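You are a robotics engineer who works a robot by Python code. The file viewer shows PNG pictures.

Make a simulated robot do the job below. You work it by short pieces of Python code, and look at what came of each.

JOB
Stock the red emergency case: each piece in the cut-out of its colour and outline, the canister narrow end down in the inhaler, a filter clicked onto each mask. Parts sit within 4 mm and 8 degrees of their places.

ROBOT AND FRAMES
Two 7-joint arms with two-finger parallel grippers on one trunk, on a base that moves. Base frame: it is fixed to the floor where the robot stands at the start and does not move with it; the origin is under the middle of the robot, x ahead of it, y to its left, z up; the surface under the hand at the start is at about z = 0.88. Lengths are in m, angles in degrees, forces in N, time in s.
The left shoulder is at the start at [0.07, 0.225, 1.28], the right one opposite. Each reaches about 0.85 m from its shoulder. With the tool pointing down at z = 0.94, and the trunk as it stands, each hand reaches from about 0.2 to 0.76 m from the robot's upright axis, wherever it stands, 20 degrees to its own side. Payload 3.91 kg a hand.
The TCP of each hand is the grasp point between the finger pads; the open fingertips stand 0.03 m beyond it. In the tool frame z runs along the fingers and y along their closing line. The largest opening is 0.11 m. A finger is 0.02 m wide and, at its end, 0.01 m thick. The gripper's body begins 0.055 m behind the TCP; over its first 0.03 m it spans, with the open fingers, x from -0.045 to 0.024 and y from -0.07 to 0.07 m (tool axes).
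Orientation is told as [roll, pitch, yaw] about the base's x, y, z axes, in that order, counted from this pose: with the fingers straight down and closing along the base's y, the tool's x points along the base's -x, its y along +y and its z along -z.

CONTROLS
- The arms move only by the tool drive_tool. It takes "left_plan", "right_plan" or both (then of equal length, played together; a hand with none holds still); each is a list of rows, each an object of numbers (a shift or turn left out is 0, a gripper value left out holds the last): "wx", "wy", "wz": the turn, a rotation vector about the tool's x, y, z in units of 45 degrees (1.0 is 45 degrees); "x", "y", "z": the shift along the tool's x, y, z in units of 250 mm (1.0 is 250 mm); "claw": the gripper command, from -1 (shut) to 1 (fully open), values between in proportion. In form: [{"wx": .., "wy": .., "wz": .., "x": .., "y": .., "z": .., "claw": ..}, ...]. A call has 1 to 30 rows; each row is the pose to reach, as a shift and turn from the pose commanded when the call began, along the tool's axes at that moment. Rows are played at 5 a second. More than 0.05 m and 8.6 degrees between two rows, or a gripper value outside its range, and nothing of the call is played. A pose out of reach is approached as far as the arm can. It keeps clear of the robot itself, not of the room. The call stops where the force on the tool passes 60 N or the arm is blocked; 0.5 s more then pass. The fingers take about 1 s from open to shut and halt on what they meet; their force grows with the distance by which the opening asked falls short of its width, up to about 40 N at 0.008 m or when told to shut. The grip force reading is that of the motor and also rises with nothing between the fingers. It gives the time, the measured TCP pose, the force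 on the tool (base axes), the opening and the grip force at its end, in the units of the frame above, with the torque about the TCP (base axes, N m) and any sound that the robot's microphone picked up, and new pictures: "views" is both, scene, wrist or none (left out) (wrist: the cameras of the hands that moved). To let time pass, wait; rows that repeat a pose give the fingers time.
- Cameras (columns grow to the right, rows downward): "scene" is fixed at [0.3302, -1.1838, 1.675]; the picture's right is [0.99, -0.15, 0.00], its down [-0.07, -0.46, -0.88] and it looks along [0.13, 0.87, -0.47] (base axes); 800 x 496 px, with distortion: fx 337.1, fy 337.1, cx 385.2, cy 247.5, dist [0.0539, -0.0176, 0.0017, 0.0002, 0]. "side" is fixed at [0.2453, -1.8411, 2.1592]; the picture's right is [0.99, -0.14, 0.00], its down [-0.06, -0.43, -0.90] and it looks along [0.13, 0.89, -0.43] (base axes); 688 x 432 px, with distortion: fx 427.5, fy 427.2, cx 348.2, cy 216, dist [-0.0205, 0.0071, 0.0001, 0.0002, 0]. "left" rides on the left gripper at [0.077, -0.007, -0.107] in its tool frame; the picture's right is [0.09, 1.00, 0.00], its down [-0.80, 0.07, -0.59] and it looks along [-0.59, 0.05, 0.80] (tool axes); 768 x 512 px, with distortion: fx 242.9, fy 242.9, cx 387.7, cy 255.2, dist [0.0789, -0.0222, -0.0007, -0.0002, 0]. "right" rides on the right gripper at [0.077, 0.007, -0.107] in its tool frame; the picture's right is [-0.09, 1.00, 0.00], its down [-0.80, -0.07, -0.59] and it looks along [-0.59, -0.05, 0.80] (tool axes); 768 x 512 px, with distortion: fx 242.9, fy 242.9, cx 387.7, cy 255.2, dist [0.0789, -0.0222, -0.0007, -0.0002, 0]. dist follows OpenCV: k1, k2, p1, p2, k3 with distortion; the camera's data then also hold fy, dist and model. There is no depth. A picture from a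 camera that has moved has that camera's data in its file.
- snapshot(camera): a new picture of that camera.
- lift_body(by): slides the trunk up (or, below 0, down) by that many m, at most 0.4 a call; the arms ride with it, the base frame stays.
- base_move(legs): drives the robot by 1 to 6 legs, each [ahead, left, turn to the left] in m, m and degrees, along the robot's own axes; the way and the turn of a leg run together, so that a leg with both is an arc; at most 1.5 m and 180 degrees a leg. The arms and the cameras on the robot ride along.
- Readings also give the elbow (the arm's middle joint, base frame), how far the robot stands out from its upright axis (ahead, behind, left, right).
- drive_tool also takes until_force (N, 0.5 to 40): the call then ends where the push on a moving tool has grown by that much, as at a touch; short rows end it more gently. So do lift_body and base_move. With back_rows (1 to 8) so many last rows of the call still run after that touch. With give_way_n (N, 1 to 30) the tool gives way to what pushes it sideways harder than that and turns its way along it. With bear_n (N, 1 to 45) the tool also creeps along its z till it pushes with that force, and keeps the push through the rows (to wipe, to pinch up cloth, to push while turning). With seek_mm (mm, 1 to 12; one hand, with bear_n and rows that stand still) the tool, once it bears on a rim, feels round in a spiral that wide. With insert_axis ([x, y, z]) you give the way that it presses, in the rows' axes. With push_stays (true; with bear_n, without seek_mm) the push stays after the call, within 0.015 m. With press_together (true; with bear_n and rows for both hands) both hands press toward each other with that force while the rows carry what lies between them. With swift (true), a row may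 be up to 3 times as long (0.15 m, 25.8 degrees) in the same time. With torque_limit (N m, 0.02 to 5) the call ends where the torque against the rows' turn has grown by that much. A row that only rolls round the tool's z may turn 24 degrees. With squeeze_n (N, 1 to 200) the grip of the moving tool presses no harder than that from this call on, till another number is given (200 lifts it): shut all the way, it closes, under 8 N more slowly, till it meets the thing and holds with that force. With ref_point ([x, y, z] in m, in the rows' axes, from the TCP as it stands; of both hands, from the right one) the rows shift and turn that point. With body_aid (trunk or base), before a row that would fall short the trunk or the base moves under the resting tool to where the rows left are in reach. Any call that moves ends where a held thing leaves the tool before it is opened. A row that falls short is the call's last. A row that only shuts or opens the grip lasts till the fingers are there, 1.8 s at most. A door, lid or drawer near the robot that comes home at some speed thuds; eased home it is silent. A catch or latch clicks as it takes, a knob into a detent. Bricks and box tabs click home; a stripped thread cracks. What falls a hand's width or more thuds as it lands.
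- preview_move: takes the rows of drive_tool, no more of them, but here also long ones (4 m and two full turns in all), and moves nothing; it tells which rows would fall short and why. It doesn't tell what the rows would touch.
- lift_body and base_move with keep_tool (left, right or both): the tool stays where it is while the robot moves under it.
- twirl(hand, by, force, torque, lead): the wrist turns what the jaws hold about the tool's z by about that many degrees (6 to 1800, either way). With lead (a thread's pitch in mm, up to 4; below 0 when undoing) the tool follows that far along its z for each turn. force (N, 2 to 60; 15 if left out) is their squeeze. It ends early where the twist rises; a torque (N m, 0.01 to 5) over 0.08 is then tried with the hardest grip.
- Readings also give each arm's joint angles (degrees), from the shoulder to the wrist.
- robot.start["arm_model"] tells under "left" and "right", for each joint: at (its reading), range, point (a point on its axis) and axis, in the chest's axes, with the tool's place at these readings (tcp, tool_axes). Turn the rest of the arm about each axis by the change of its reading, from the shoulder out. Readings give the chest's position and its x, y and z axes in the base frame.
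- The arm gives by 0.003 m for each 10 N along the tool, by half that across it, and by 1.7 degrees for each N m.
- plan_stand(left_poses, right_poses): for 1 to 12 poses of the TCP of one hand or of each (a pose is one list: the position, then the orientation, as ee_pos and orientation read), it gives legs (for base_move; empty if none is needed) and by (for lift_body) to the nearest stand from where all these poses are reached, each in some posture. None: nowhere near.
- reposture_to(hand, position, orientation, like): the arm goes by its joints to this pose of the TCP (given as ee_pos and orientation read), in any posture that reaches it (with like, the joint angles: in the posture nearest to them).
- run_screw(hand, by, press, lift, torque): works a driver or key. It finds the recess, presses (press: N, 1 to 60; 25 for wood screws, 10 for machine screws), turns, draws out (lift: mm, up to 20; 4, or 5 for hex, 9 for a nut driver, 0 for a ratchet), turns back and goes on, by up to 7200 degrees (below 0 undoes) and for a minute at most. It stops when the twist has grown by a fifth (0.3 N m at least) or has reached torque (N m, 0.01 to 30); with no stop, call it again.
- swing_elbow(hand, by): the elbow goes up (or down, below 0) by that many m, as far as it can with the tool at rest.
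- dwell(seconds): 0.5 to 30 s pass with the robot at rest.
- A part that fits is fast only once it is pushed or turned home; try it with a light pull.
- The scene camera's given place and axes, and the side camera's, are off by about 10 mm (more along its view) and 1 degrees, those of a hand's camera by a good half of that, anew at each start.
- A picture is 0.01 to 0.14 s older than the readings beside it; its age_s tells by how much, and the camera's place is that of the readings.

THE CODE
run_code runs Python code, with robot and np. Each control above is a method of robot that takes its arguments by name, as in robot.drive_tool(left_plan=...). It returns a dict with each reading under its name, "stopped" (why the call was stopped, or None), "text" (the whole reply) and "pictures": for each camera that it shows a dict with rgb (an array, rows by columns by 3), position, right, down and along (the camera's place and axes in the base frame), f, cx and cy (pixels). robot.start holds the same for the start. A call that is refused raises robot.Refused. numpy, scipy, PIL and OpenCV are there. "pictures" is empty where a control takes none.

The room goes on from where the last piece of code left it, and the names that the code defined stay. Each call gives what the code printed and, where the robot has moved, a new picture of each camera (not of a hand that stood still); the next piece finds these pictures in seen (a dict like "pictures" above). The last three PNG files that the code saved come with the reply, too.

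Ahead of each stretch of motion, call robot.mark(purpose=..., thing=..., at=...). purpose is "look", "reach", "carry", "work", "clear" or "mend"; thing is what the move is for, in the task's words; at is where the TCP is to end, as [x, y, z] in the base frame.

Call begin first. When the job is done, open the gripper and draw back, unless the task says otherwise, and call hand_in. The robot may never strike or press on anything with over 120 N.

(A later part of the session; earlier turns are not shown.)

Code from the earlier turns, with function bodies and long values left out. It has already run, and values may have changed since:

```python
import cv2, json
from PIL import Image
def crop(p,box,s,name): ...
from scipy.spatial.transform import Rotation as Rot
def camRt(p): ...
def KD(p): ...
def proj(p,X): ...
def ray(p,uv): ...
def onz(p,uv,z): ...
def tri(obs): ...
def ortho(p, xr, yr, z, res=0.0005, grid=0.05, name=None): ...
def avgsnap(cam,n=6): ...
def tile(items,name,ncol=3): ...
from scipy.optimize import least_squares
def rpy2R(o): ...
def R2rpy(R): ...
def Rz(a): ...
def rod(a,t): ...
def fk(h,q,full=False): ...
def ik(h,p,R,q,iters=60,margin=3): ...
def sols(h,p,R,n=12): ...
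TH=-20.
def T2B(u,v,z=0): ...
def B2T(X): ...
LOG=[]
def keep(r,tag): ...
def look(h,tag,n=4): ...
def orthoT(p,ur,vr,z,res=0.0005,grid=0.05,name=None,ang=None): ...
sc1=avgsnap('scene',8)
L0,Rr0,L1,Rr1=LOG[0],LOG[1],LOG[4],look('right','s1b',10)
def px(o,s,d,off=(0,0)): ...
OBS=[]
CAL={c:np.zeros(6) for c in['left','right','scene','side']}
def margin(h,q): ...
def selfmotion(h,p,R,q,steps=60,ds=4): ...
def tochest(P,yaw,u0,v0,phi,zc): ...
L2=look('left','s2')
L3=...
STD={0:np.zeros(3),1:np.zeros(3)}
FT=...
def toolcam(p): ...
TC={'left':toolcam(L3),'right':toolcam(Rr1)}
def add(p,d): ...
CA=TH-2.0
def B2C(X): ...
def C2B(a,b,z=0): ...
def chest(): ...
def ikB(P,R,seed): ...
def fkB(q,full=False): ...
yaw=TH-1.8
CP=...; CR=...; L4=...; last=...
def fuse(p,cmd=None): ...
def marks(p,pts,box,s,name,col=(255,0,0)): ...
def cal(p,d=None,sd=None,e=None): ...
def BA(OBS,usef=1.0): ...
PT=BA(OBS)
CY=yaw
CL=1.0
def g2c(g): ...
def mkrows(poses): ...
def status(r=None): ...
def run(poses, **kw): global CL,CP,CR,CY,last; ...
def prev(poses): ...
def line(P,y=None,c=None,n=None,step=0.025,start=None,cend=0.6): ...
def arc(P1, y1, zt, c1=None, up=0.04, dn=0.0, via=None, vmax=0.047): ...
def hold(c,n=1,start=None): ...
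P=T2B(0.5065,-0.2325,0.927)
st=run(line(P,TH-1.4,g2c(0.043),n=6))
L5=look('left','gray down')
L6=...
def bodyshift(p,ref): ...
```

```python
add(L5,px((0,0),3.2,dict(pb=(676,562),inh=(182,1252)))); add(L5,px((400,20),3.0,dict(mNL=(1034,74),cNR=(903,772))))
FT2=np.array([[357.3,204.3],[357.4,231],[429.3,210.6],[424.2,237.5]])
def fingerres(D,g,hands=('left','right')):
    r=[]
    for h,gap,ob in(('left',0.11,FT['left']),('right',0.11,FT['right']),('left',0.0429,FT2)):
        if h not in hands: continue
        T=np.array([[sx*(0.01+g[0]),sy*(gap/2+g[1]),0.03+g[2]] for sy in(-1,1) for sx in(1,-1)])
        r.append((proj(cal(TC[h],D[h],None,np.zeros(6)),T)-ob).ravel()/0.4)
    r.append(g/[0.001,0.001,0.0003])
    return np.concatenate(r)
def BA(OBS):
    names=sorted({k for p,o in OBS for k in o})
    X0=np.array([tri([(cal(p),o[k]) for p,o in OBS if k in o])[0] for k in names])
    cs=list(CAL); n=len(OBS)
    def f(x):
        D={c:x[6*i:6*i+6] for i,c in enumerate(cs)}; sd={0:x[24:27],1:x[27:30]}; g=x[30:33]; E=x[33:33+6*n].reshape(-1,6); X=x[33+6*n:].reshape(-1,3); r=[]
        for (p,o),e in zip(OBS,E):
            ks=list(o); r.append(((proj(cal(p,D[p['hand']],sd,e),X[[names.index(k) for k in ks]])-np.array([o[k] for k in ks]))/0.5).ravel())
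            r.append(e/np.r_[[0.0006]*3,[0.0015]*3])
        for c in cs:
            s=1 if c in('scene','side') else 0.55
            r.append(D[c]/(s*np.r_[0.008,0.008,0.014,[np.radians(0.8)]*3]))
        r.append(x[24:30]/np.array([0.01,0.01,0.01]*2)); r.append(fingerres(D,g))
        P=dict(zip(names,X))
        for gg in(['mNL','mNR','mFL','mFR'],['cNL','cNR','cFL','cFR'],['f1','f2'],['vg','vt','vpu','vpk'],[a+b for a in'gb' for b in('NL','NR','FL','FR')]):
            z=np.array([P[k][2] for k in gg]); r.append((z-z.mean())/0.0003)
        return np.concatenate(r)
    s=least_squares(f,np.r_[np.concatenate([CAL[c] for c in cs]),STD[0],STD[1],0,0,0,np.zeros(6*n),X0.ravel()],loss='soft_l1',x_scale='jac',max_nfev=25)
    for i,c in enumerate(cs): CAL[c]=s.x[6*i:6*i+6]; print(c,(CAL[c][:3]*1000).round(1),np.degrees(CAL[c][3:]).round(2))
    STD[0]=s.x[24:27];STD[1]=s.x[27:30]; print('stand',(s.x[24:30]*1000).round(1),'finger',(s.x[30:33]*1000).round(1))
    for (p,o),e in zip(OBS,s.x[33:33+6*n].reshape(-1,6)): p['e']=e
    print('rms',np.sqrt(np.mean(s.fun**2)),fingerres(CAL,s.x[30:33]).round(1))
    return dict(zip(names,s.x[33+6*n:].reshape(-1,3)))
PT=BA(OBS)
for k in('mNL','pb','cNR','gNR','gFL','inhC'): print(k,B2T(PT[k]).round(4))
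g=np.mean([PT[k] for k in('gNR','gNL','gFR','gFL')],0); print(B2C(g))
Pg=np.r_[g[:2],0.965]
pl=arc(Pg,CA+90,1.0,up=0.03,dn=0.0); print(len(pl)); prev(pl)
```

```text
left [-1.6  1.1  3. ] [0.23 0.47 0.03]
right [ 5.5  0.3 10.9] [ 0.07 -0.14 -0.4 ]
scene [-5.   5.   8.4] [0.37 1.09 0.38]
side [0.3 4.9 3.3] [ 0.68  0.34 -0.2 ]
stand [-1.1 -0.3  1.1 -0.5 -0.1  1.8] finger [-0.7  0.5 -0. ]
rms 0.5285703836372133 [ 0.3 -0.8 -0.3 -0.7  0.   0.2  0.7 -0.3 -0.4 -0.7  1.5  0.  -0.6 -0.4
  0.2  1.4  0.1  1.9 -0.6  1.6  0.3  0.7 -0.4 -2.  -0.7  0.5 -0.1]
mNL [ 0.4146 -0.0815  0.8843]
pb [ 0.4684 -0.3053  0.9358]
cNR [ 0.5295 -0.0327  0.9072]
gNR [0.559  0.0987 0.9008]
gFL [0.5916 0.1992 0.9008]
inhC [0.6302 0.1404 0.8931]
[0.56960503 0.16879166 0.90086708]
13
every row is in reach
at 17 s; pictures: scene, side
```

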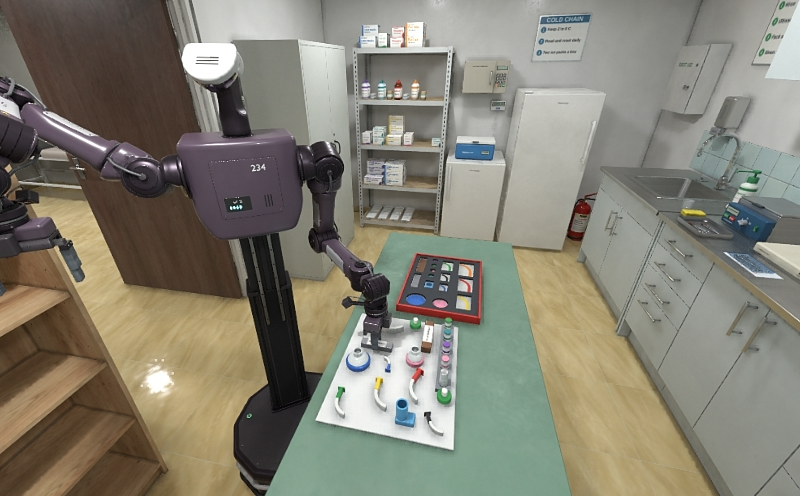

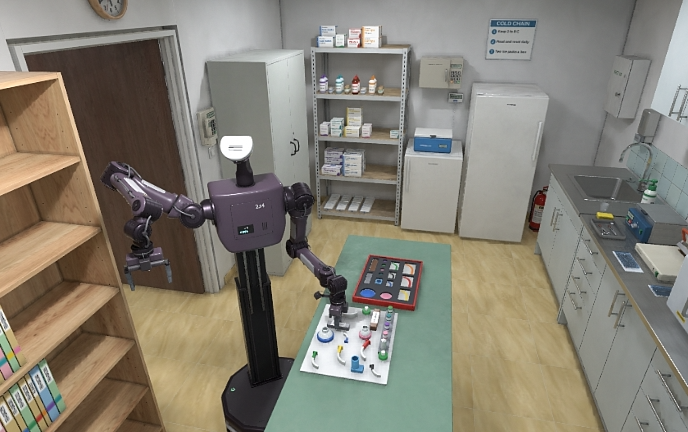

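```python
robot.mark(purpose='carry',thing='grey syringe pack to its cut-out',at=[float(g[0]),float(g[1]),0.936])
run(pl)
L7=fuse(look('left','gray over'))
orthoT(cal(L7),(0.52,0.84),(-0.03,0.40),0.9008,0.0003,0.02,'a.png',CA);
```

```text
t 20.5 stop None T [0.5754 0.1474 0.964 ] err mm [ 0.2 -1.4 -1. ] ori [0.0, 0.0, 67.9] cy 68.0 F [-0.1, -0.2, -0.6] gap 0.0253 grip 12.3 q [-11.5, -4.6, 71.2, 106.8, 48.2, -102.8, 24.5] zc 1.4101
    ["left joints allow a turn about the tool's z of: [10.0, -160.0]"]
pic 11 left gray over
at 20 s; pictures: scene, left, side, a.png
```

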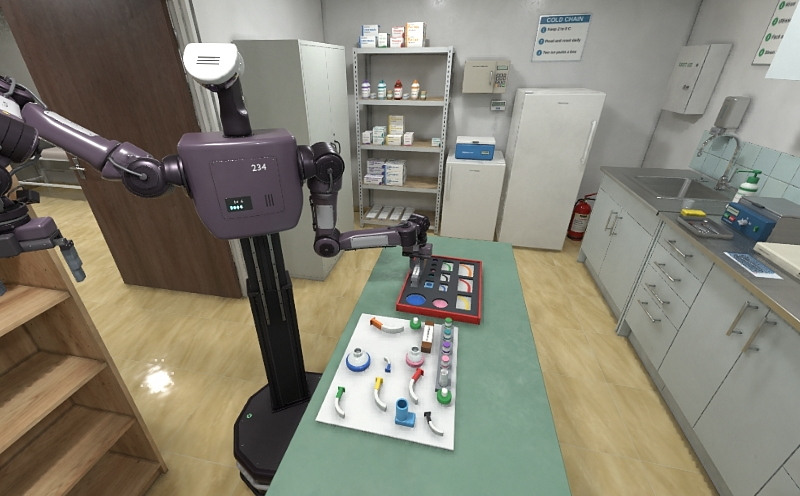

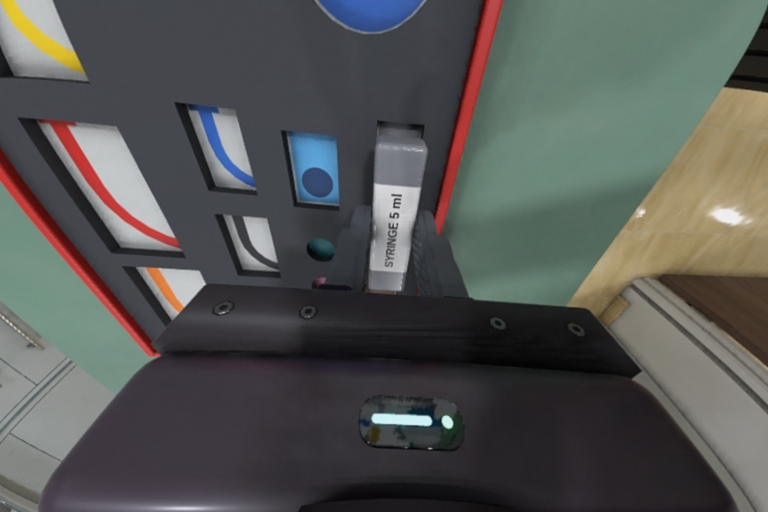

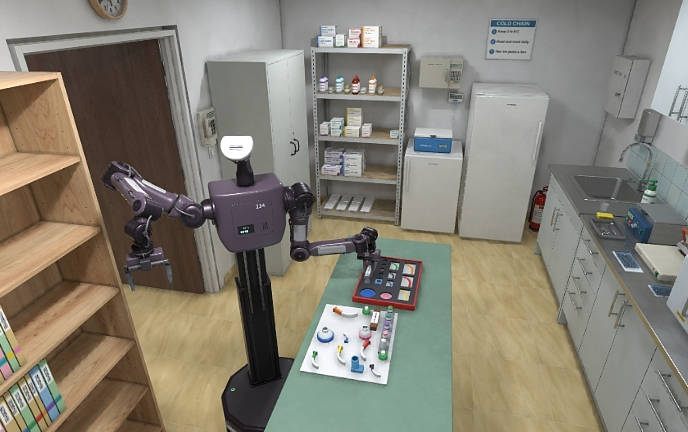

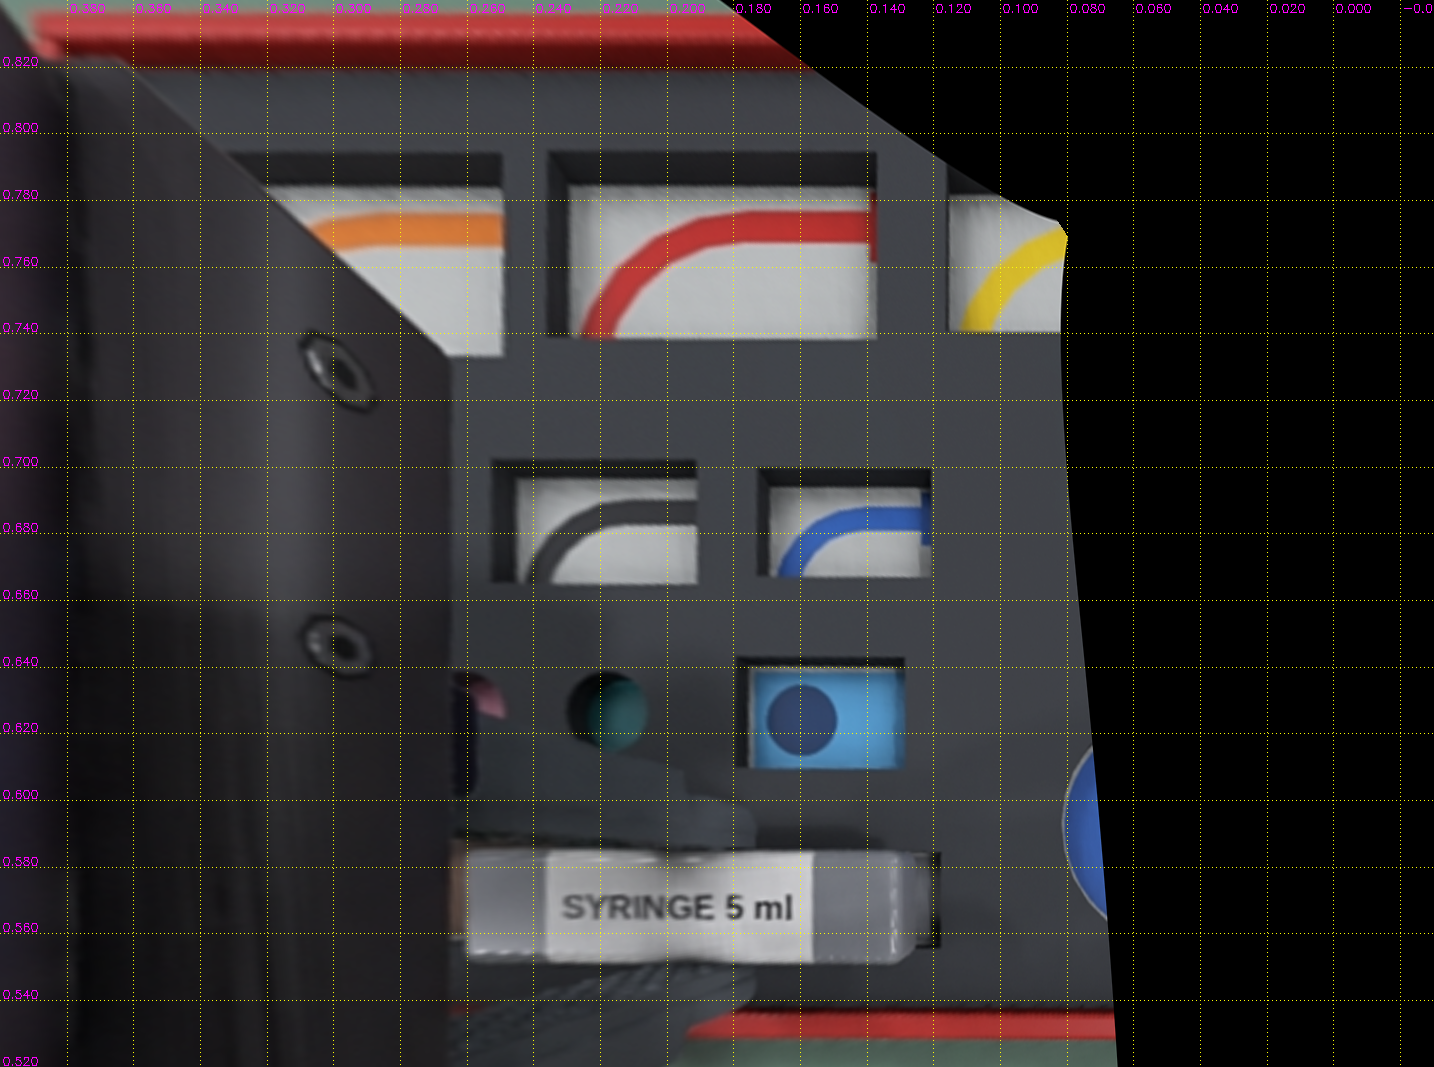

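```python
from scipy.ndimage import map_coordinates, gaussian_filter1d
def prof(p,A,B,n=None,half=0.0,nw=1):
    A=np.array(A,float);B=np.array(B,float); L=np.linalg.norm(B-A); n=n or int(L/0.0001)
    t=np.linspace(0,1,n); d=(B-A)/L; w=np.array([-d[1],d[0],0])
    X=A+np.outer(t,B-A); out=0
    for o in np.linspace(-half,half,nw):
        uv=proj(p,X+w*o); out=out+np.stack([map_coordinates(p['rgb'][...,c].astype(float),[uv[:,1],uv[:,0]],order=3,mode='nearest') for c in range(3)],-1)
    return t*L,out/nw
def edges(p,A,B,half=0.002,thr=6,sig=3):
    s,I=prof(p,A,B,half=half,nw=5); G=gaussian_filter1d(I,sig,axis=0,order=1)/(s[1]-s[0])/1000
    m=np.linalg.norm(G,axis=1)/np.sqrt(3); o=[]
    for i in range(1,len(s)-1):
        if m[i]>thr and m[i]>=m[i-1] and m[i]>m[i+1]: o.append((s[i],G[i].mean()))
    return o
def eC(p,a,b,z,frame=None,**k):
    # edges along a segment, printed in case (or table) coordinates
    f=frame or C2B; ax=0 if abs(b[0]-a[0])>abs(b[1]-a[1]) else 1; L=np.hypot(b[0]-a[0],b[1]-a[1])
    return [(round(float(a[ax]+(b[ax]-a[ax])*s/L),4),int(g)) for s,g in edges(cal(p),f(*a,z),f(*b,z),**k)]
for z in(0.902,0.904):
    for p in(L4,L5,L6): print(z,p['tag'],eC(p,(0.45,-0.241),(0.56,-0.241),z,T2B,half=0.001,thr=12))
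zt=L7['ee'][2]+0.0005-(0.927-0.904)
print(B2C(L7['ee']),B2C(CP))
print(eC(L7,(0.578,0.11),(0.578,0.225),zt,half=0.001,thr=10))
for b in(0.145,0.19): print(eC(L7,(0.55,b),(0.59,b),zt,thr=10))
print('pocket',eC(L7,(0.55,0.1195),(0.59,0.1195),0.9008,half=0.0005,thr=4),eC(L7,(0.57,0.11),(0.57,0.125),0.9008,thr=4))
```

```text
0.902 gray hover [(0.4562, -50), (0.4574, -12), (0.4589, 24), (0.4779, 47), (0.5392, -36), (0.558, 40)]
0.902 gray down [(0.4553, -70), (0.4564, 13), (0.4578, -16), (0.4591, 39), (0.4605, 16), (0.479, 81), (0.4968, -18), (0.541, -41), (0.5595, 41)]
0.902 gray held [(0.4558, -59), (0.4586, -13), (0.4599, 35), (0.4799, 66), (0.4983, -17), (0.5001, -17), (0.5421, -39), (0.5596, 16)]
0.904 gray hover [(0.456, -50), (0.4572, -13), (0.4586, 24), (0.4776, 47), (0.5383, -36), (0.557, 40)]
0.904 gray down [(0.4549, -71), (0.456, 13), (0.4574, -16), (0.4586, 39), (0.4601, 16), (0.4783, 81), (0.4958, -18), (0.5393, -42), (0.5578, 47)]
0.904 gray held [(0.4554, -59), (0.4582, -13), (0.4594, 35), (0.4791, 66), (0.4972, -17), (0.4991, -17), (0.5404, -39), (0.5588, 43)]
[0.56989794 0.16737514 0.964     ] [0.56960503 0.16879166 0.965     ]
[(0.1119, -22), (0.1144, 26), (0.1207, 20), (0.1218, 26), (0.1235, -18), (0.1412, 75), (0.2018, -37), (0.2201, -17), (0.2234, -28)]
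[(0.5578, 98), (0.5677, -30), (0.5735, 29), (0.5833, -104)]
[(0.5544, -16), (0.5579, 83), (0.5599, 15), (0.5678, -21), (0.5706, -19), (0.5732, 41), (0.5809, 18), (0.5819, -23), (0.5837, -76), (0.5863, 16)]
pocket [(0.5556, -34), (0.557, 8), (0.5581, -5), (0.5641, 7), (0.565, 7), (0.5777, -4), (0.5793, -7), (0.5809, -5), (0.5845, 31)] [(0.118, -6), (0.1216, 23)]
at 20 s; pictures: none, as the robot has not moved
```

```python
P=CP+C2B(-0.0006,-0.0015); P[2]=0.9325
st=run(line(P,n=4),until_force=4)
L8=fuse(look('left','gray in'))
crop(L8,(270,90,520,310),4,'a.png')
```

```text
t 22.1 stop None T [0.5761 0.1469 0.9327] err mm [ 1.6 -0.4  0.2] ori [0.0, 0.0, 67.9] cy 68.0 F [0.7, 0.4, 2.6] gap 0.0253 grip 12.2 q [-6.8, -5.8, 74.1, 102.0, 47.9, -96.9, 21.2] zc 1.4102
    ["left joints allow a turn about the tool's z of: [20.0, -170.0]"]
pic 12 left gray in
at 22 s; pictures: scene, left, side, a.png
```

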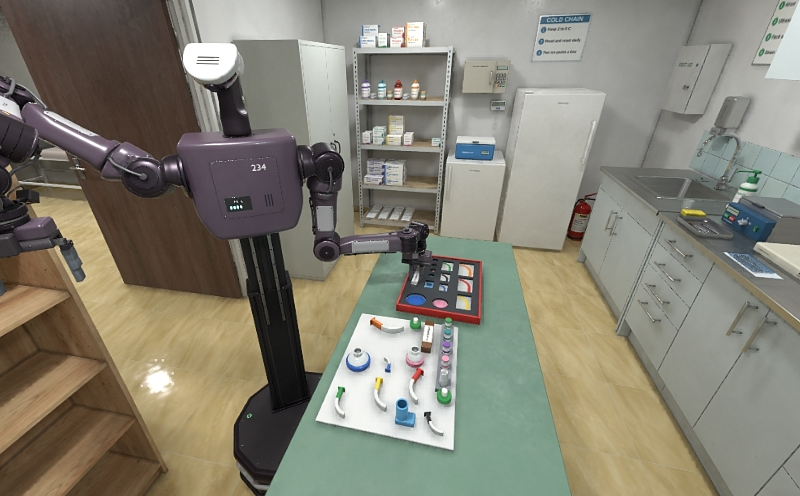

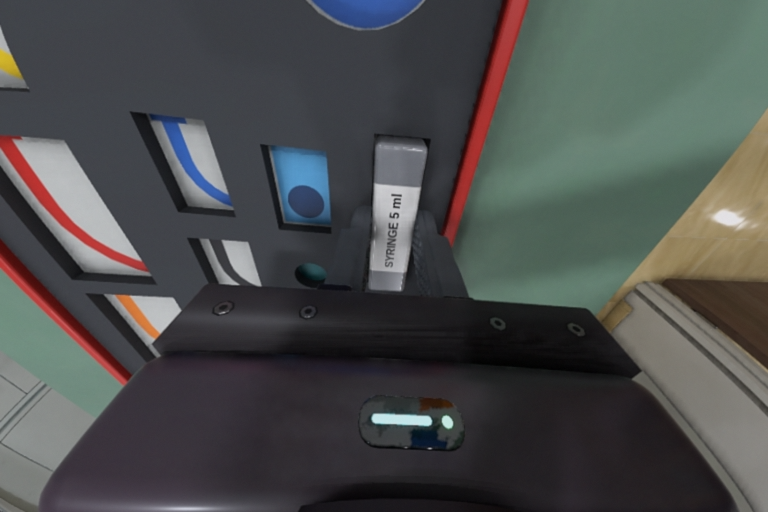

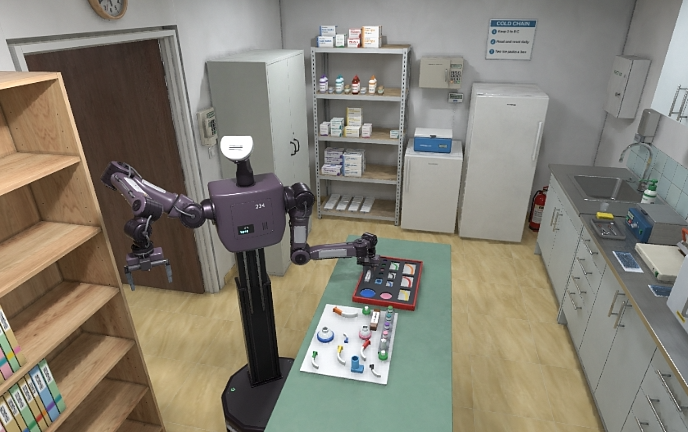

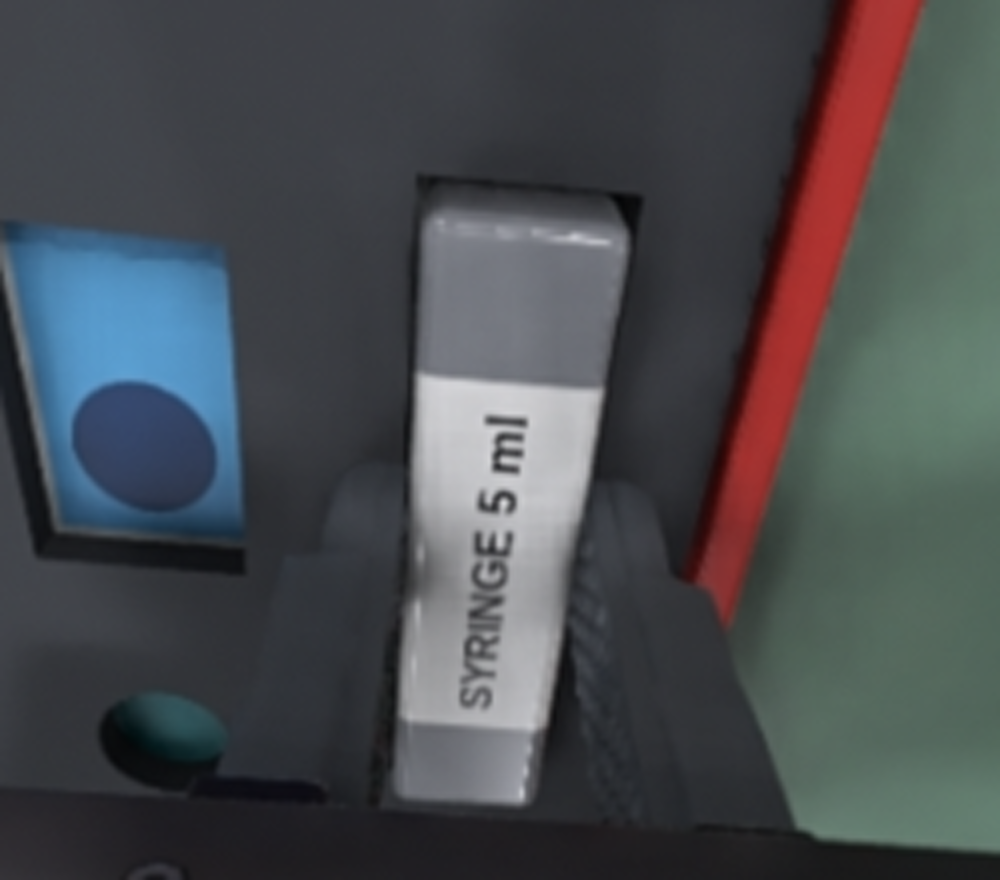

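```python
ZF,ZP=0.9008,0.8927
PK=dict(orange=(0.7333,0.7943,0.2493,0.359),red=(0.7385,0.7945,0.137,0.236),yellow=(0.7405,0.7925,0.026,0.116),green=(0.661,0.708,0.272,0.35),black=(0.665,0.7023,0.191,0.2527),blue=(0.667,0.6995,0.1207,0.173))
for k,(a0,a1,b0,b1) in PK.items():
    for p in(L1,L7,L8):
        b=b0+(0.015 if k in('black','blue') else 0.022)
        uv=proj(cal(p),C2B(a1-0.01,b,ZP))
        if 0<uv[1]<285 and 0<uv[0]<768: print(k,p['tag'],eC(p,(a1-0.024,b),(a1+0.002,b),ZP,thr=7,sig=5))
def t2(pa,pb): 
    X,e=tri([(cal(pa[0]),px(pa[1],pa[2],dict(a=pa[3]))['a']),(cal(pb[0]),px(pb[1],pb[2],dict(a=pb[3]))['a'])]); return B2T(X).round(4),e
for a,b in(((379,640),(213,537)),((409,660),(242,562)),((335,590),(192,519)),((603,412),(347,345)),((679,486),(415,404)),((523,380),(316,333))):
    print(t2((L5,(400,20),3,a),(L4,(420,20),3.6,b)))
ims=[orthoT(cal(p),(0.45,0.59),(-0.18,-0.10),0.905,0.0002,0.02) for p in(L4,L5,L1)]
Image.fromarray(np.hstack(ims)).save('a.png')
```

```text
orange gray over [(0.7752, -23), (0.7857, 16), (0.7903, -8), (0.7937, -45)]
red gray over [(0.7763, -54), (0.7863, 38), (0.7902, -9), (0.794, -48)]
red gray in [(0.7752, -55), (0.7852, 44), (0.7892, -11), (0.7928, -48)]
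yellow s1b [(0.7745, -4), (0.7837, 0), (0.7911, -27)]
green s1b [(0.6904, -26), (0.6996, 16), (0.7069, -32)]
black s1b [(0.6872, -36), (0.6953, 26), (0.7018, -35)]
black gray over [(0.6876, -67), (0.6956, 50), (0.6981, -14), (0.702, -51)]
black gray in [(0.687, -69), (0.6949, 61), (0.6971, -14), (0.7013, -48)]
blue s1b [(0.6861, -21), (0.6925, 17), (0.6993, -30)]
blue gray over [(0.6858, -43), (0.6933, 35), (0.6951, -11), (0.6994, -53)]
blue gray in [(0.685, -50), (0.6925, 34), (0.6942, -12), (0.6985, -59)]
(array([ 0.4998, -0.1566,  0.9118]), [0.4, 0.4])
(array([ 0.5073, -0.1453,  0.9065]), [0.3, 0.3])
(array([ 0.5026, -0.154 ,  0.8867]), [0.0, 0.0])
(array([ 0.459 , -0.1391,  0.9104]), [0.2, 0.2])
(array([ 0.4702, -0.1188,  0.9086]), [0.3, 0.3])
(array([ 0.4596, -0.1369,  0.8869]), [0.2, 0.2])
at 22 s; pictures: a.png
```

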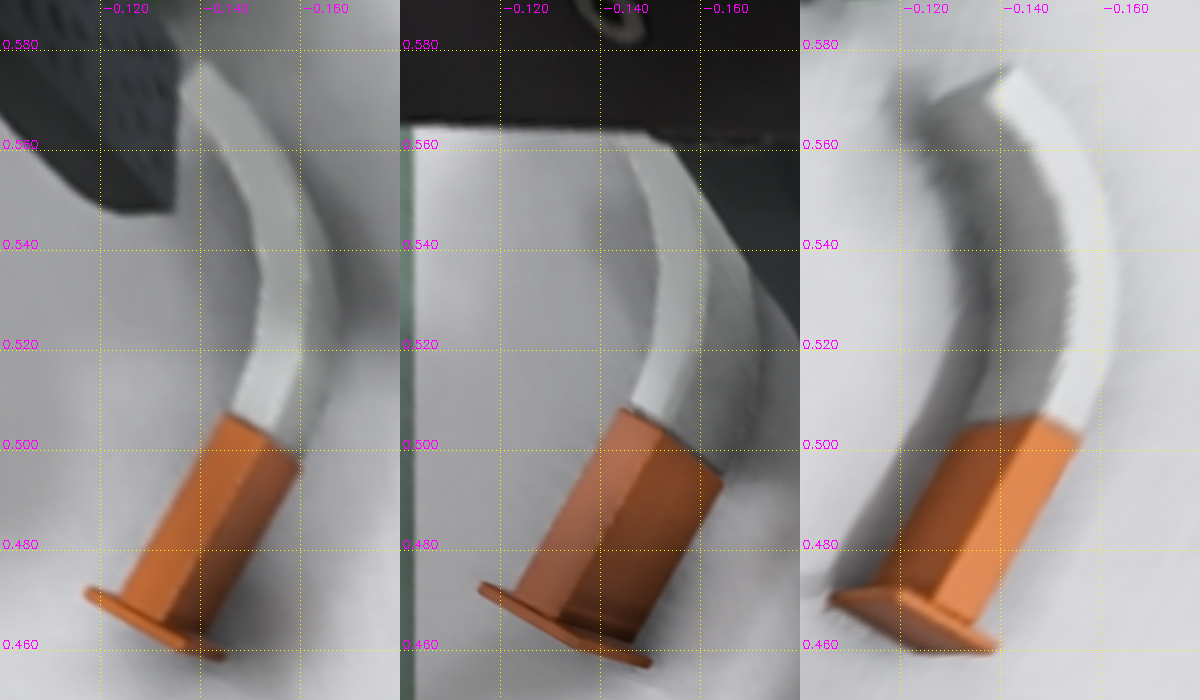

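```python
from scipy.ndimage import distance_transform_edt
from scipy.spatial import ConvexHull
ZM=0.885
def colmask(im,k):
    f=im.astype(float); r,g,b=f[...,0],f[...,1],f[...,2]; mx=f.max(-1)
    if k=='orange': return (r-b)/(mx+25)-0.25
    if k=='red': return (r-g)/(mx+25)-0.25
    if k=='yellow': return (np.minimum(r,g)-b)/(mx+25)-0.22
    if k=='green': return (g-r)/(mx+25)-0.2
    if k=='blue': return (b-r)/(mx+25)-0.22
    if k=='black': return (115-mx)/100
def sdf(p,k,Xc,rad,S=4,fn=None):
    c=cal(p); uv=proj(c,Xc+np.array([[i,j,l] for i in(-1,1) for j in(-1,1) for l in(-.4,.4)])*rad)
    if uv.min()<-1000: return None
    x0,y0=np.maximum(uv.min(0).astype(int),0); x1,y1=np.minimum(uv.max(0).astype(int),[768,512])
    if x1-x0<8 or y1-y0<8: return None
    im=cv2.resize(p['rgb'][y0:y1,x0:x1],None,fx=S,fy=S,interpolation=cv2.INTER_CUBIC); m=(fn(im) if fn else colmask(im,k))>0
    d=np.where(m,-(distance_transform_edt(m)-.5),distance_transform_edt(~m)-.5)/S
    return dict(p=p,c=c,o=np.array([x0,y0]),S=S,d=cv2.GaussianBlur(d,(0,0),1.5),im=im)
def boxv(x0,x1,w,z0,z1): return np.array([[x,y,z] for x in(x0,x1) for y in(-w/2,w/2) for z in(z0,z1)])
def awboxes(x,z0=ZM):
    u,v,hd,Lb,wb,hb,wf,hf=x
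    M=Rz(TH+hd); O=T2B(u,v,z0)
    return [boxv(0,0.0025,wf,0,hf)@M.T+O,boxv(0.0025,Lb,wb,(hf-hb)/2,(hf+hb)/2)@M.T+O]
def outline(c,B,n=60):
    H=[]
    for V in B:
        uv=proj(c,V); h=ConvexHull(uv); H.append((uv[h.vertices],h.equations))
    pts=[];W=[]
    for i,(Pn,_) in enumerate(H):
        ctr=Pn.mean(0); Pn=np.roll(Pn,-np.argmin(Pn[:,0]+0.37*Pn[:,1]),0); Q=np.vstack([Pn,Pn[:1]]); s=np.r_[0,np.cumsum(np.linalg.norm(np.diff(Q,axis=0),axis=1))]
        t=(np.arange(n)+.5)/n*s[-1]; q=np.c_[np.interp(t,s,Q[:,0]),np.interp(t,s,Q[:,1])]; w=np.ones(n)
        for j,(_,E) in enumerate(H):
            if j!=i: w*=np.clip((q@E[:,:2].T+E[:,2]).max(1)/0.6,0,1)
        pts.append(q);W.append(w)
    return np.vstack(pts),np.concatenate(W)
def silres(F,B,n=60):
    q,w=outline(F['c'],B,n); qq=(q-F['o']+.5)*F['S']-.5
    w=w*(q[:,1]<284+(q[:,0]-208)*0.06)*(q[:,0]>1)*(q[:,0]<766)*(q[:,1]>1)
    if 'ok' in F: w=w*F['ok'](q)
    return w*map_coordinates(F['d'],[qq[:,1],qq[:,0]],order=1,mode='nearest')
def showfit(Fs,B,size=300):
    o=[]
    for F in Fs:
        sc=size/max(F['im'].shape[:2]); im=cv2.resize(F['im'],None,fx=sc,fy=sc); q,w=outline(F['c'],B)
        for (a,b),ww in zip((q-F['o']+.5)*F['S']*sc,w):
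            if ww>.5 and 0<=b<im.shape[0] and 0<=a<im.shape[1]: cv2.circle(im,(int(a),int(b)),1,(255,0,255),-1)
        c=np.zeros((size+1,size+1,3),np.uint8); c[:im.shape[0],:im.shape[1]]=im; o.append(c)
    return np.hstack(o)
def fitaw(k,x0,pics,free=range(8),z0=ZM,size=300,rad=None):
    x0=np.array(x0,float); free=list(free); Xc=np.vstack(awboxes(x0,z0)).mean(0)
    Fs=[F for F in(sdf(p,k,Xc,rad or 0.012+x0[3]*0.55) for p in pics) if F]
    sc=np.array([1e-3,1e-3,1,1e-3,1e-3,1e-3,1e-3,1e-3])
    def f(d):
        x=x0.copy(); x[free]+=d*sc[free]; B=awboxes(x,z0); return np.concatenate([silres(F,B) for F in Fs]+[d*0.05])
    d=np.zeros(len(free))+0.01
    for fs in(2,0.5): d=least_squares(f,d,loss='cauchy',f_scale=fs,diff_step=None,jac=lambda d:np.stack([(f(d+e*.15)-f(d-e*.15))/.3 for e in np.eye(len(d))],1),max_nfev=30).x
    x=x0.copy(); x[free]+=d*sc[free]; print(k,x.round(4).tolist(),'res',np.abs(f(d)).mean().round(2))
    return x,showfit(Fs,awboxes(x,z0),size)
AW=dict(orange=[0.464,-0.128,-28,0.045,0.011,0.021,0.024,0.023],red=[0.657,-0.303,-107,0.04,0.010,0.019,0.022,0.021],yellow=[0.545,-0.355,-90,0.036,0.010,0.017,0.02,0.019],green=[0.453,-0.405,-90,0.032,0.009,0.015,0.02,0.017],black=[0.688,-0.425,-75,0.024,0.008,0.012,0.017,0.014],blue=[0.557,-0.317,90,0.02,0.007,0.01,0.016,0.012])
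VW=dict(orange=[L1,L4,L5],red=[L2,L3,L4],yellow=[L2,L3,L4,L5],green=[L2,L3,L4],black=[L3,sc1],blue=[L1,L2,L3,L4])
ims=[]
for k in AW:
    AW[k],im=fitaw(k,AW[k],VW[k],size=240); ims.append(np.pad(im,((0,0),(0,964-im.shape[1]),(0,0))))
Image.fromarray(np.vstack(ims)).save('a.png')
```

```text
orange [0.4651, -0.127, -30.4297, 0.046, 0.0102, 0.02, 0.0195, 0.0242] res 0.31
red [0.6541, -0.3033, -110.8391, 0.0383, 0.0078, 0.021, 0.0204, 0.0193] res 0.29
yellow [0.5465, -0.3577, -89.5567, 0.037, 0.0086, 0.0178, 0.0183, 0.0196] res 0.25
green [0.4536, -0.4079, -88.9749, 0.0319, 0.0089, 0.0114, 0.0183, 0.0169] res 0.34
black [0.6889, -0.4287, -69.4783, 0.0245, 0.0097, 0.0093, 0.0157, 0.008] res 0.04
blue [0.5617, -0.3196, 90.1422, 0.0198, 0.0067, 0.0121, 0.0133, 0.0142] res 0.56
at 22 s; pictures: a.png
```

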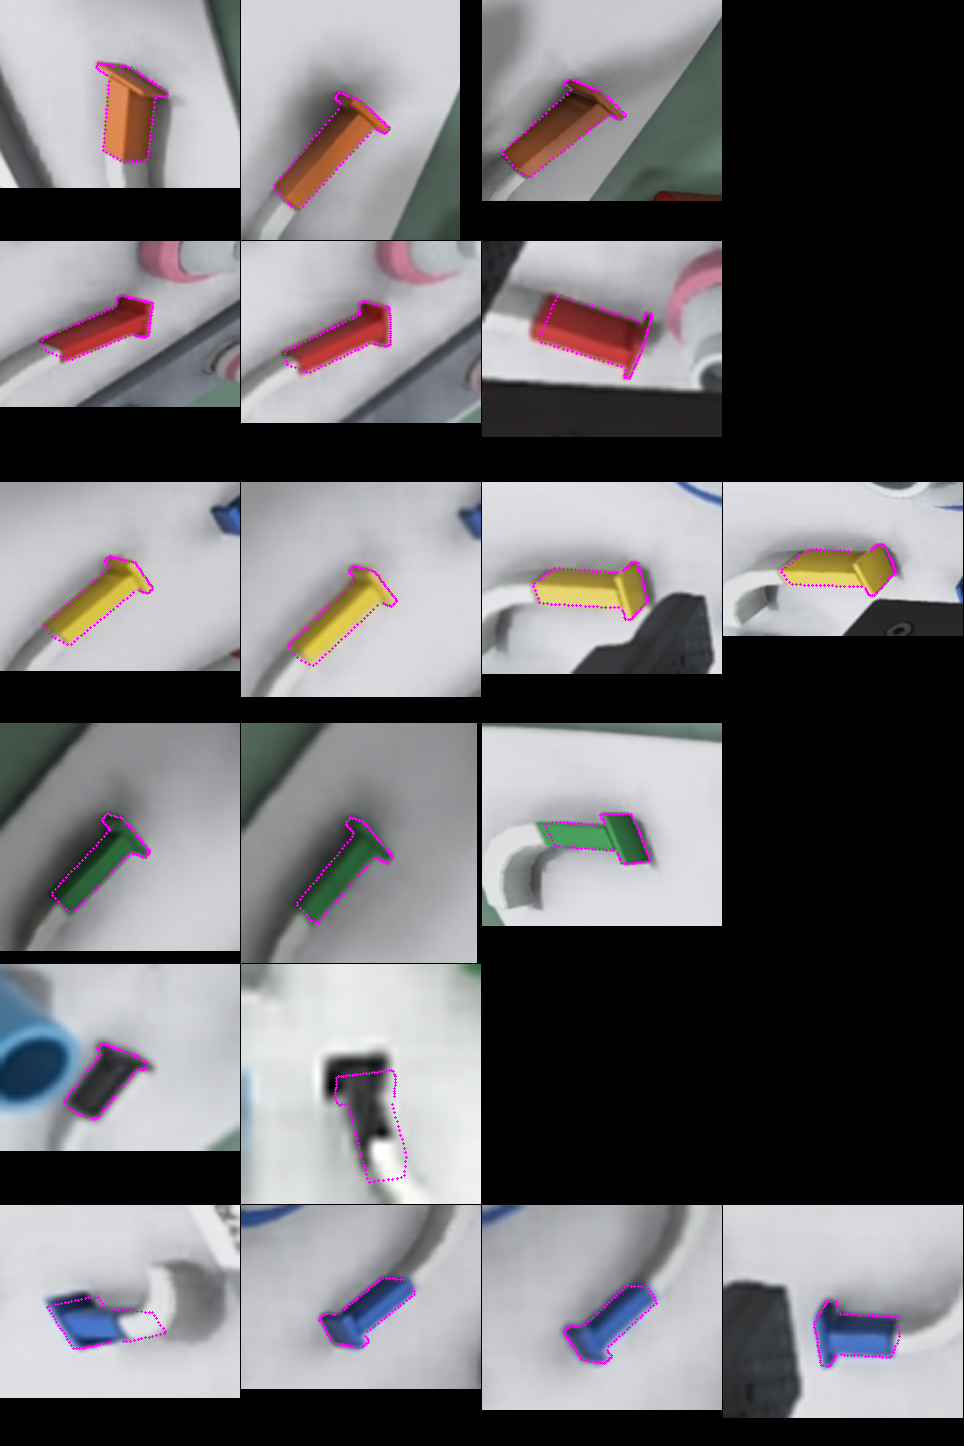

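```python
def release(thing,gap,tag):
    robot.mark(purpose='clear',thing=thing,at=(CP+[0,0,0.03]).tolist())
    run(hold(g2c(gap))); return fuse(look('left',tag,3))
def awgrasp(k,s):
    u,v,hd=AW[k][:3]; return T2B(u+s*np.cos(np.radians(hd)),v+s*np.sin(np.radians(hd))),TH+hd
L9=release('grey syringe pack',0.036,'gray rel')
G,y=awgrasp('orange',0.033)
pl=arc(G+[0,0,0.97],y,0.985,g2c(0.030),up=0.025); prev(pl)
robot.mark(purpose='reach',thing='orange airway',at=(G+[0,0,0.927]).tolist())
run(pl)
H=fuse(look('left','orange hover'))
AW['orange'],im=fitaw('orange',AW['orange'],[H],free=[0,1,2],size=500); Image.fromarray(im).save('a.png')
print(eC(L9,(0.578,0.11),(0.578,0.225),0.911,half=0.001,thr=10),eC(L8,(0.578,0.11),(0.578,0.225),0.911,half=0.001,thr=10))
```

```text
t 22.9 stop None T [0.5759 0.1467 0.9327] err mm [ 1.5 -0.6  0.2] ori [0.0, 0.0, 67.9] cy 68.0 F [-0.7, 0.9, 3.0] gap 0.0366 grip 0.1 q [-6.8, -5.8, 74.1, 102.0, 47.9, -96.8, 21.2] zc 1.4092
    ["left joints allow a turn about the tool's z of: [20.0, -170.0]"]
pic 13 left gray rel
left hand would fall short: row 5, 6, 7, 8, 9, 10, 11, 12, 13, 14, 15, 16 (row 5: the arm would meet the robot's body; short by 0.019 m and 8.0 degrees; another posture of the arm reaches the last pose; with body_aid the robot looks for a place from which the rows are in reach)
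t 24.8 stop None T [0.5592 0.0861 0.9846] err mm [ 65.6 229.9  14.6] ori [0.1, -0.1, 43.0] cy -50.4 F [0.5, -0.7, 0.1] gap 0.0336 grip 0.0 q [-16.6, -10.9, 61.4, 118.5, 40.6, -104.5, 16.9] zc 1.4091
    ["left hand out of reach, approached as far as the arm can: row 5 (row 5: the arm would meet the robot's body; short by 0.017 m and 7.0 degrees)", "left joints allow a turn about the tool's z of: [0.0, -170.0]"]
pic 14 left orange hover
orange [0.4651, -0.127, -30.4297, 0.046, 0.0102, 0.02, 0.0195, 0.0242] res 0.0
Traceback (most recent call last):
  File "code29", line 13, in <module>
    AW['orange'],im=fitaw('orange',AW['orange'],[H],free=[0,1,2],size=500); Image.fromarray(im).save('a.png')
                    ~~~~~^^^^^^^^^^^^^^^^^^^^^^^^^^^^^^^^^^^^^^^^^^^^^^^^^
  File "code28", line 60, in fitaw
    return x,showfit(Fs,awboxes(x,z0),size)
             ~~~~~~~^^^^^^^^^^^^^^^^^^^^^^^
  File "code28", line 50, in showfit
    return np.hstack(o)
           ~~~~~~~~~^^^
ValueError: need at least one array to concatenate
at 25 s; pictures: scene, left, side
```

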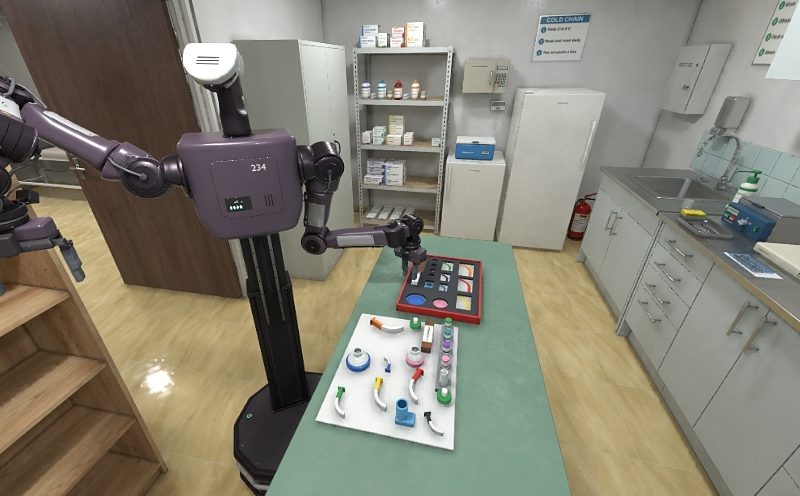

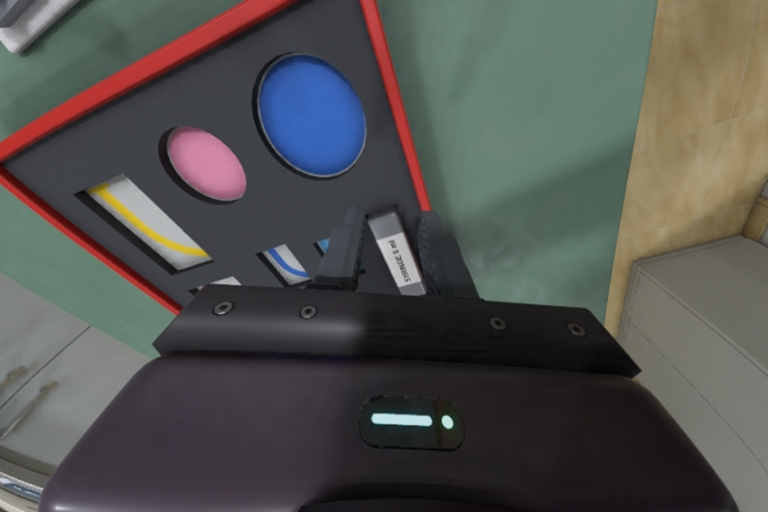

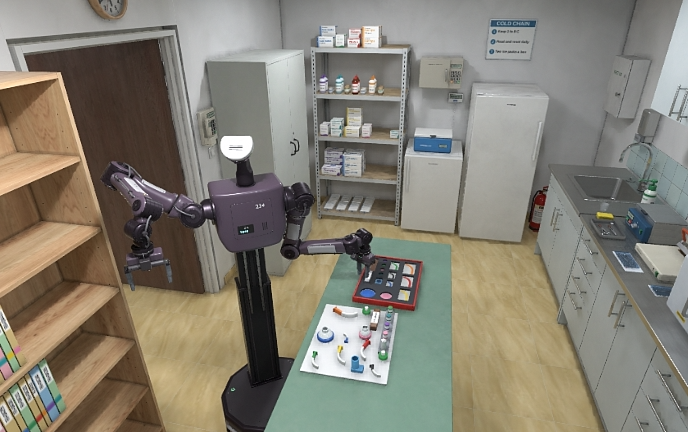

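```python
CPbad=CP.copy()
def resync():
    global CP,CR,CY
    CP=np.array(last['left_ee_pos']); CR=rpy2R(last['left_orientation']); CY=last['left_orientation'][2]
resync(); CL=g2c(last['left_finger_gap'])
def sim(q,poses):
    q=np.array(q,float); c,M=chest(); Pp,Rp=fk('left',q); out=[]
    for P,y,_ in poses:
        Pn=M.T@(np.array(P)-c); Rn=M.T@rpy2R([0,0,y]); w=Rot.from_matrix(Rn@Rp.T).as_rotvec()
        for t in(.25,.5,.75,1): q,ok=ik('left',Pp+(Pn-Pp)*t,Rot.from_rotvec(w*t).as_matrix()@Rp,q,margin=0.5)
        Pp,Rp=Pn,Rn; out.append((q.copy(),ok,fk('left',q,True)[2][3]))
    return out
sv=(CP,CY); CP,CY=T2B(0.5065,-0.2325,0.927),-21.4
o=sim([-18.3,-3.4,9.9,111.5,1.6,-92.8,41.7],arc(Pg,CA+90,1.0,up=0.03))
for q,ok,e in o[::2]: print(q.round(1),e.round(3))
print('real',[-11.5,-4.6,71.2,106.8,48.2,-102.8,24.5])
CP,CY=sv
print(fk('left',last['left_joint angles'],True)[2][3])
for d in(-8,-30,-60,60):
    print(d,end=' ');prev([(CP,CY+d,CL)])
prev([(CP+T2B(0.08,0,0),CY,CL),(CP+T2B(0.08,0,0),CY-60,CL)])
prev([(CP+T2B(0,-0.1,0),CY,CL),(CP+T2B(0,-0.2,0),CY,CL),(G+[0,0,0.97],CY,CL),(G+[0,0,0.97],y,CL)])
```

```text
[-17.3  -2.5   9.  114.6   1.8 -97.2  42.6] [-0.004  0.217 -0.292]
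[ -21.4   -5.    16.5  125.6    5.7 -103.9   43.7] [-0.024  0.206 -0.286]
[ -24.4  -10.7   28.1  128.8   11.3 -102.7   42.1] [-0.04   0.18  -0.278]
[ -22.3  -15.4   41.7  128.8   17.5 -102.8   38.6] [-0.031  0.16  -0.277]
[ -17.3  -15.4   55.8  125.6   23.8 -104.5   35.9] [-0.01   0.163 -0.284]
[ -12.9  -10.7   68.1  119.2   29.2 -106.5   36. ] [ 0.007  0.189 -0.293]
[  -8.4   -7.5   75.9  109.1   32.5 -101.5   35.2] [ 0.028  0.207 -0.298]
real [-11.5, -4.6, 71.2, 106.8, 48.2, -102.8, 24.5]
[-0.00919502  0.18718504 -0.28845771]
-8 left hand would fall short: row 1 (row 1: the arm would meet the robot's body; short by 0.001 m and 8.0 degrees; another posture of the arm reaches the last pose; with body_aid the robot looks for a place from which the rows are in reach)
-30 left hand would fall short: row 1 (row 1: the arm would meet the robot's body; short by 0.001 m and 31.0 degrees; another posture of the arm reaches the last pose; with body_aid the robot looks for a place from which the rows are in reach)
-60 left hand would fall short: row 1 (row 1: the arm would meet the robot's body; short by 0.001 m and 60.0 degrees; another posture of the arm reaches the last pose; with body_aid the robot looks for a place from which the rows are in reach)
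60 every row is in reach
left hand would fall short: row 2 (row 2: the arm would meet the robot's body; short by 0.0 m and 56.0 degrees; another posture of the arm reaches the last pose; with body_aid the robot looks for a place from which the rows are in reach)
left hand would fall short: row 4 (row 4: the arm would meet the robot's body; short by 0.001 m and 16.0 degrees; another posture of the arm reaches the last pose; with body_aid the robot looks for a place from which the rows are in reach)
at 25 s; pictures: scene, side
```

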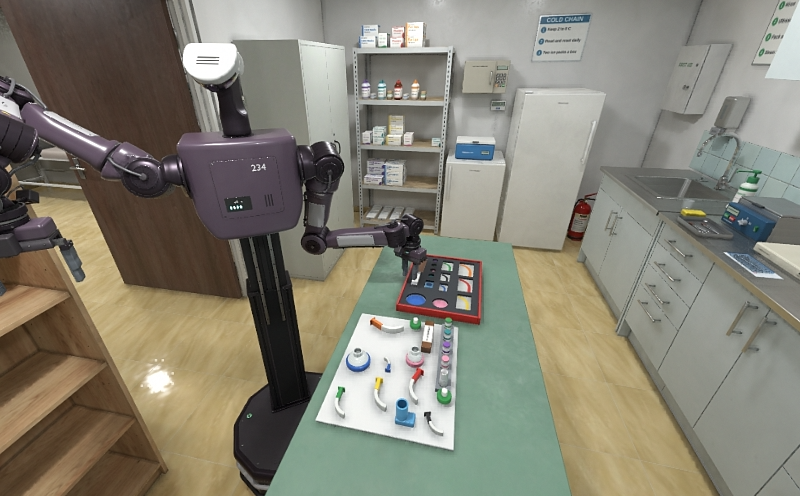

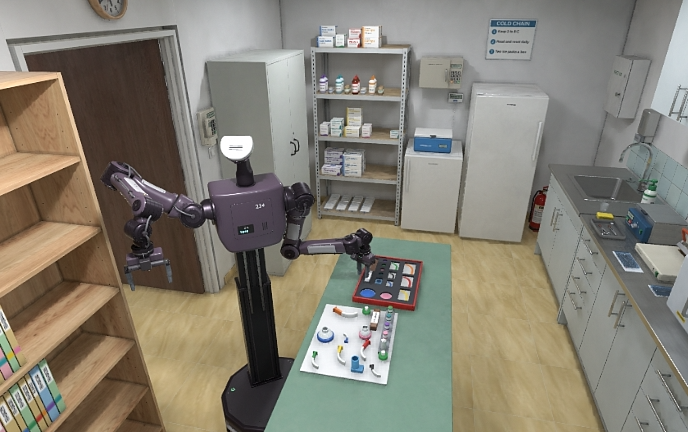

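```python
SH=T2B(0.301,-0.026)
def poseR(ps):
    R=rpy2R([0,0,ps[1]])
    if len(ps)>3 and ps[3]:
        d=np.array(ps[0])-SH; az=np.arctan2(d[1],d[0])
        R=Rot.from_rotvec(np.radians(ps[3])*np.array([np.sin(az),-np.cos(az),0])).as_matrix()@R
    return R
def rowsof(poses): return mkrows([(ps[0],poseR(ps),ps[2]) for ps in poses])
def pv(poses): return robot.preview_move(left_plan=rowsof(poses))['text']
print(B2T(poseR((T2B(0.6,0,1),0,0,15))[:,2]))
for u,z,t in[(0.56,0.985,0),(0.56,0.96,0),(0.56,0.94,0),(0.56,0.92,0),(0.56,0.985,8),(0.56,0.985,14),(0.56,0.985,20),(0.7,0.985,0),(0.75,0.985,0),(0.8,0.985,0)]:
    P=T2B(u,0.03,z); ps=[(P,TH+80,CL,t)]+[(P,TH+80-8*i,CL,t) for i in range(1,20)]
    c,M=chest(); q,ok=ik('left',M.T@(P-c),M.T@poseR((P,TH+15,CL,t)),[0,5,60,100,0,-100,0])
    print(u,z,t,q.round(),pv(ps)[:110])
```

```text
[ 0.25784604  0.02242139 -0.96592583]
0.56 0.985 0 [ -10.  -19.   65.  123.    3. -101.    1.] left hand would fall short: row 5, 6, 7, 8, 9, 10, 11, 12, 13, 14, 15, 16, 17, 18, 19, 20 (row 5: the arm woul
0.56 0.96 0 [-10. -20.  64. 120.   4. -97.   0.] left hand would fall short: row 5, 6, 7, 8, 9, 10, 11, 12, 13, 14, 15, 16, 17, 18, 19, 20 (row 5: the arm woul
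0.56 0.94 0 [-10. -20.  64. 117.   7. -94.  -2.] left hand would fall short: row 5, 6, 7, 8, 9, 10, 11, 12, 13, 14, 15, 16, 17, 18, 19, 20 (row 5: the arm woul
0.56 0.92 0 [-10. -20.  63. 113.   9. -91.  -4.] every row is in reach
0.56 0.985 8 [-18. -20.  53. 126.  30. -92. -16.] left hand would fall short: row 1, 2, 3, 4, 5, 6, 7, 8, 9, 10, 11, 12, 13, 14, 15, 16, 17, 18, 19, 20 (row 1: 
0.56 0.985 14 [-16. -20.  48. 126.  61. -85. -42.] left hand would fall short: row 1, 2, 3, 4, 5, 6, 7, 8, 9, 10, 11, 12, 13, 14, 15, 16, 17, 18, 19, 20 (row 1: 
0.56 0.985 20 [ -8. -20.  51. 126.  81. -79. -66.] left hand would fall short: row 1, 2, 3, 4, 5, 6, 7, 8, 9, 10, 11, 12, 13, 14, 15, 16, 17, 18, 19, 20 (row 1: 
0.7 0.985 0 [   2.    5.   62.   98.    4. -103.    4.] left hand would fall short: row 6, 9, 10, 11, 12, 13, 14, 15, 16, 17, 18, 19, 20 (row 6: the arm would meet th
0.75 0.985 0 [   6.   13.   61.   87.    4. -101.    5.] left hand would fall short: row 10, 11, 12, 13, 14, 15, 16, 17, 18, 19, 20 (row 10: the arm would meet the rob
0.8 0.985 0 [ 12.  21.  59.  74.   4. -98.   6.] left hand would fall short: row 7, 15, 16, 17, 18, 19, 20 (row 7: the arm would meet the robot's body; short b
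at 25 s; pictures: scene, side
```

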